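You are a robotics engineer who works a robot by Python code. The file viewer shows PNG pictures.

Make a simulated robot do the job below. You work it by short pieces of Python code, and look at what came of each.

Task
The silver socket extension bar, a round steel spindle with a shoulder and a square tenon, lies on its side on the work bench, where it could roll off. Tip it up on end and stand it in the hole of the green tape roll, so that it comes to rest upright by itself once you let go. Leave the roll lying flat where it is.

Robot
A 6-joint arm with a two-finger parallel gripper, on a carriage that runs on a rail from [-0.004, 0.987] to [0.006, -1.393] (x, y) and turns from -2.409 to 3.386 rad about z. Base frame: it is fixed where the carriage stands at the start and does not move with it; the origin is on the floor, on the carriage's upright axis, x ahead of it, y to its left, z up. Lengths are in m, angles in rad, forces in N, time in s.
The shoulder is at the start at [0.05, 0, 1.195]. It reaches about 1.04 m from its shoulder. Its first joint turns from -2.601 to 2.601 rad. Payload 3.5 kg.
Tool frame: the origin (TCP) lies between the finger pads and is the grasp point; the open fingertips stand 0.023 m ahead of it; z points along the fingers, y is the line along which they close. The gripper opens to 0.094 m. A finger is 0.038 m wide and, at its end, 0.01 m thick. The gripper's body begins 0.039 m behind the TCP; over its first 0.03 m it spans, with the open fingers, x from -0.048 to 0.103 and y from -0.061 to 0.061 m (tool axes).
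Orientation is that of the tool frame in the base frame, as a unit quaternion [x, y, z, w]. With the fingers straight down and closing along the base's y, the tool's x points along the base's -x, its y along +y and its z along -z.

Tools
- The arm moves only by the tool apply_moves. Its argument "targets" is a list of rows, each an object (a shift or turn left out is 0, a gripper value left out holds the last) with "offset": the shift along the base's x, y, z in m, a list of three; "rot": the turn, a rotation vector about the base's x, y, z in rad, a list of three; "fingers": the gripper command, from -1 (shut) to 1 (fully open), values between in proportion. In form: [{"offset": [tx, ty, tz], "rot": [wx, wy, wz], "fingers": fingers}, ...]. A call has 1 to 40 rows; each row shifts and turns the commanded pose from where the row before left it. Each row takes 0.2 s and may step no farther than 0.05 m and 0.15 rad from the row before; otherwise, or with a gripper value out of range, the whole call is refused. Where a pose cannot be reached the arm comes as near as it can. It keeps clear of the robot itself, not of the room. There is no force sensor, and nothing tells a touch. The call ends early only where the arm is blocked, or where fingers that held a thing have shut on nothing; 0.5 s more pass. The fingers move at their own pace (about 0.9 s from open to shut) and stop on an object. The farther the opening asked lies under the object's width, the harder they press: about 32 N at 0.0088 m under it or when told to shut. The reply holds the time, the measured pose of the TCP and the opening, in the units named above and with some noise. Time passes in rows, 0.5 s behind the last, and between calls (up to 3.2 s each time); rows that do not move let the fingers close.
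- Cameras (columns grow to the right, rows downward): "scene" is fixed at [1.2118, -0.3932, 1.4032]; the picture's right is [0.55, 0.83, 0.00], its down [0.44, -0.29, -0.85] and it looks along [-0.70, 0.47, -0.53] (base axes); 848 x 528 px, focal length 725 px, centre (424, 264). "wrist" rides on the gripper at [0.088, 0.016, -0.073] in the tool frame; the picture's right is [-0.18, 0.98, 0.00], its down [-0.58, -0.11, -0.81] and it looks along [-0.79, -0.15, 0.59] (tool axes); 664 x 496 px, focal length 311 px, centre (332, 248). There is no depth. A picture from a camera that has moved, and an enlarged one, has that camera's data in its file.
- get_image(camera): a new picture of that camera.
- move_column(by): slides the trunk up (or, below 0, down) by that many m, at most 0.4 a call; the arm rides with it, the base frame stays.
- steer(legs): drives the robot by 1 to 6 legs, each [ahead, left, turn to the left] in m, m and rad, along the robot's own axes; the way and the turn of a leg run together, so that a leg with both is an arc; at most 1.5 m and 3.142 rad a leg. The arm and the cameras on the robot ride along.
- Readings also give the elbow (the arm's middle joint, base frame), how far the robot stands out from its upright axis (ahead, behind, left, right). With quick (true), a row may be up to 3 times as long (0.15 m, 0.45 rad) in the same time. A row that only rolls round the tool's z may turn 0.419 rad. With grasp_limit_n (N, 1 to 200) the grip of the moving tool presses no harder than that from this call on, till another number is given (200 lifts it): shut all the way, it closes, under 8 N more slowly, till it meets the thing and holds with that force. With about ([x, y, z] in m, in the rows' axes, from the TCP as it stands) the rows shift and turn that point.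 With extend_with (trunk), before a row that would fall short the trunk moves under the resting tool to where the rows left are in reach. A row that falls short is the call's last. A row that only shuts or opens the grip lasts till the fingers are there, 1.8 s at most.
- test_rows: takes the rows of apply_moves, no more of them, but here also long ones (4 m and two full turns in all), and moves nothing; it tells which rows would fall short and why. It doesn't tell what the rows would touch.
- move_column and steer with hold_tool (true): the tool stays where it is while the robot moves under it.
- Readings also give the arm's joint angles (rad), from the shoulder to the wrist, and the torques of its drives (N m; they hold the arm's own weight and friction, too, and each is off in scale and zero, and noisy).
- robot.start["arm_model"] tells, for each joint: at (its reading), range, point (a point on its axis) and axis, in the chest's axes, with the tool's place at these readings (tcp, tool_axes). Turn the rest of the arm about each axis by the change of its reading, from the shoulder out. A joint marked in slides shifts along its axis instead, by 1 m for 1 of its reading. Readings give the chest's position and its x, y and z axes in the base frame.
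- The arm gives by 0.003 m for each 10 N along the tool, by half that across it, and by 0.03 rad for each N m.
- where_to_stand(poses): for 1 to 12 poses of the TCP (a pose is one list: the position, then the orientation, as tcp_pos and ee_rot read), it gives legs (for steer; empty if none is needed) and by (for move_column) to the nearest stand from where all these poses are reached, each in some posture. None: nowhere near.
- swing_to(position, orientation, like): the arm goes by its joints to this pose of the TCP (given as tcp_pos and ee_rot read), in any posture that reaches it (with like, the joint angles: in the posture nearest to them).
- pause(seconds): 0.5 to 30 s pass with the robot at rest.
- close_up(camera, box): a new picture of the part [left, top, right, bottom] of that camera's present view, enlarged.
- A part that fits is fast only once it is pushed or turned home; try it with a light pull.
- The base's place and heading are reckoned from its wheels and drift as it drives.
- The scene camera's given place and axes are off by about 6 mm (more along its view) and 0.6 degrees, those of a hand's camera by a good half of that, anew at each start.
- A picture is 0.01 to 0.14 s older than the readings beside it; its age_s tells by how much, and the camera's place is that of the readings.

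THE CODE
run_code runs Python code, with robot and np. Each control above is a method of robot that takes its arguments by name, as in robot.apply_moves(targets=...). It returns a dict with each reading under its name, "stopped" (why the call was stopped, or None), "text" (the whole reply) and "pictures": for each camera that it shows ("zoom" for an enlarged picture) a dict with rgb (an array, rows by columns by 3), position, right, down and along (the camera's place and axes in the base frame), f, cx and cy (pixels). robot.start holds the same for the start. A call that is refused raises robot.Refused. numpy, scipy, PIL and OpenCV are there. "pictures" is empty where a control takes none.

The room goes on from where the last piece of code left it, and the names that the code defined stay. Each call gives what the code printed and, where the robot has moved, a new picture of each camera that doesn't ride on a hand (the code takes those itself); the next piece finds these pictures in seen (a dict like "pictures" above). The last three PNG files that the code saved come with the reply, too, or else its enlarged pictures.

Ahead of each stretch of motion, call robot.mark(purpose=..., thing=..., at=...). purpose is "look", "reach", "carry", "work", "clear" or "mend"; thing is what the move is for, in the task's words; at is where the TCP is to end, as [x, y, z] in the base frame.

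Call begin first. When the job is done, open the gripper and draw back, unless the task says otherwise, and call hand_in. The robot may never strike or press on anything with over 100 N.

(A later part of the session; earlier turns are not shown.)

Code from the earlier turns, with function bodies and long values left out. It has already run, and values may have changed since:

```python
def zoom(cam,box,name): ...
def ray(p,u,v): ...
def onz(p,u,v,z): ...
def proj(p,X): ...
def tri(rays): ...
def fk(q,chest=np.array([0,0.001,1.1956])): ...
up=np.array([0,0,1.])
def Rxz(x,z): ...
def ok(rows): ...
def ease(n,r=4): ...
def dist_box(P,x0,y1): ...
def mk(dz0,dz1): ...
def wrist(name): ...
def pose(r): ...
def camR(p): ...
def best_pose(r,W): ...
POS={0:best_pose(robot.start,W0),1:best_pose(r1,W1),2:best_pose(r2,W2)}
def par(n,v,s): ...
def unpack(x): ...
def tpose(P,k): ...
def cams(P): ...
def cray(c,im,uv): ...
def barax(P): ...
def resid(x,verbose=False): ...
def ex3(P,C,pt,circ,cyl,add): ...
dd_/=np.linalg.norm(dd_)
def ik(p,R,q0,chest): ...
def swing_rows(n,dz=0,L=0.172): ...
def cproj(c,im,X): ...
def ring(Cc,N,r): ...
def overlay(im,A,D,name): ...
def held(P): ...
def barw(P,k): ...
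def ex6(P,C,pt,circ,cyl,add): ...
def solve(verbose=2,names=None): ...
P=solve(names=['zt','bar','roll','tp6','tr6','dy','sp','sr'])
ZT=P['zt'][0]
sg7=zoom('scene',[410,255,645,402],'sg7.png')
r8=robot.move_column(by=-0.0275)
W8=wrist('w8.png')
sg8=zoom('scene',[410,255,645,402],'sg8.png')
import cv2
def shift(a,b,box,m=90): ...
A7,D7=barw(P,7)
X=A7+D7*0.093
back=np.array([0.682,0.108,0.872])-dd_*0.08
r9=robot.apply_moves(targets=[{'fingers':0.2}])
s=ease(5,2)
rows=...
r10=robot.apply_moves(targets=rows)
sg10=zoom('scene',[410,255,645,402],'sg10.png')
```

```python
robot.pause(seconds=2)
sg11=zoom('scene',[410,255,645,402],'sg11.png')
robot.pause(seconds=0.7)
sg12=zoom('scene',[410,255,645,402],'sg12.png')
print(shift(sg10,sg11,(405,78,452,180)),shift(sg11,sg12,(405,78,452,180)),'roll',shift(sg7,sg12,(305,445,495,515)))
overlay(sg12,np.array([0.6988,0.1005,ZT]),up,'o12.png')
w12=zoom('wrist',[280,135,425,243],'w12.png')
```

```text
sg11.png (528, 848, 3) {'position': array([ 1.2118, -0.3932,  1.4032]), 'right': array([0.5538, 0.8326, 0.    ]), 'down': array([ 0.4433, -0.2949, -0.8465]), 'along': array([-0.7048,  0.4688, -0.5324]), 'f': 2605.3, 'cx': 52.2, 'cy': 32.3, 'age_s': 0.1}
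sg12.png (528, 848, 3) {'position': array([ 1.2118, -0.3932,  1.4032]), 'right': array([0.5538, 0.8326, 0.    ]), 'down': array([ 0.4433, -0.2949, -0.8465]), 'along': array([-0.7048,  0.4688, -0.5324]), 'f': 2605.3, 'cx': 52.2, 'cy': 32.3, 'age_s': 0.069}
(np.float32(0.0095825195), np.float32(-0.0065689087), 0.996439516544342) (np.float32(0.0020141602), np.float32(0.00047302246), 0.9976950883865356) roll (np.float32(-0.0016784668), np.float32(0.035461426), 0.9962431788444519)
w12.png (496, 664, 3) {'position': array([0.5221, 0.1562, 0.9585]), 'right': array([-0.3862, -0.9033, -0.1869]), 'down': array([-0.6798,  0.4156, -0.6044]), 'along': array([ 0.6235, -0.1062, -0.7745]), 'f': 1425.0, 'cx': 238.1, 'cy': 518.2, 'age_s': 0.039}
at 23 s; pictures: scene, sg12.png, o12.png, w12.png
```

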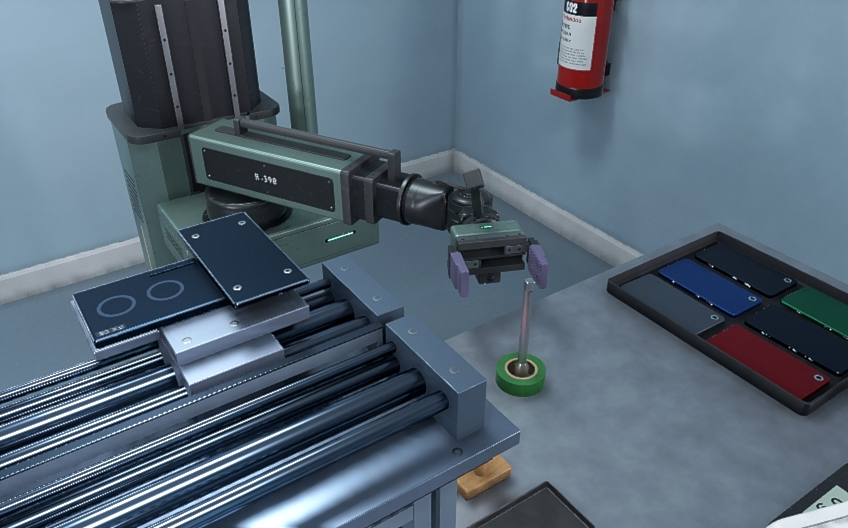

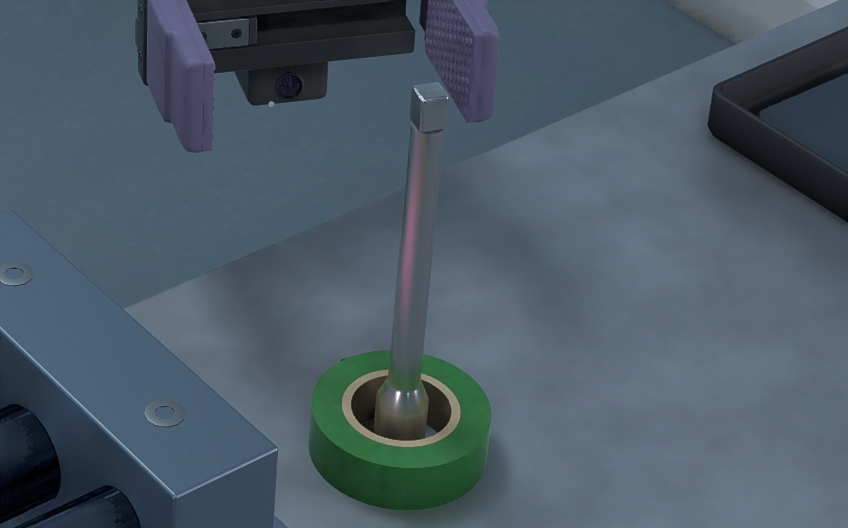

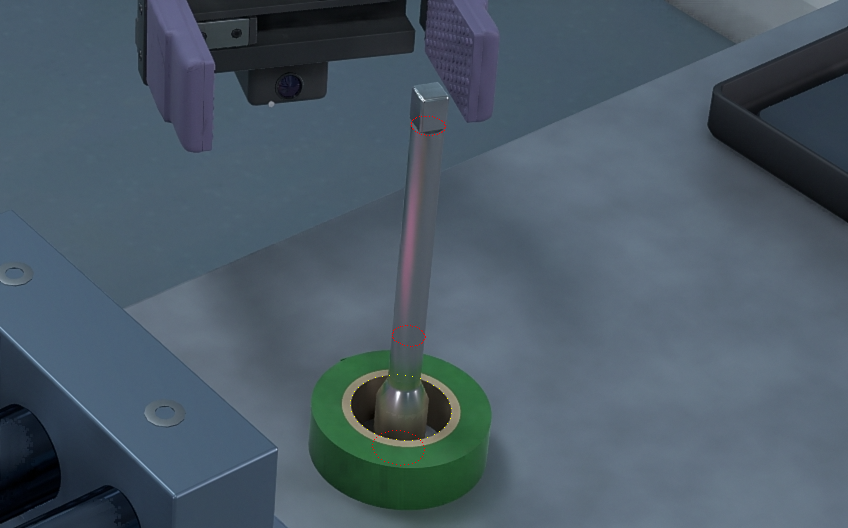

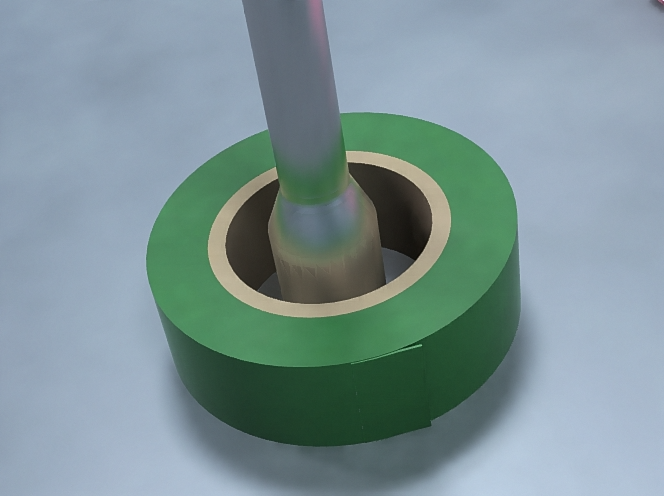

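Request:
hand_in()

```text
Handed in.
```

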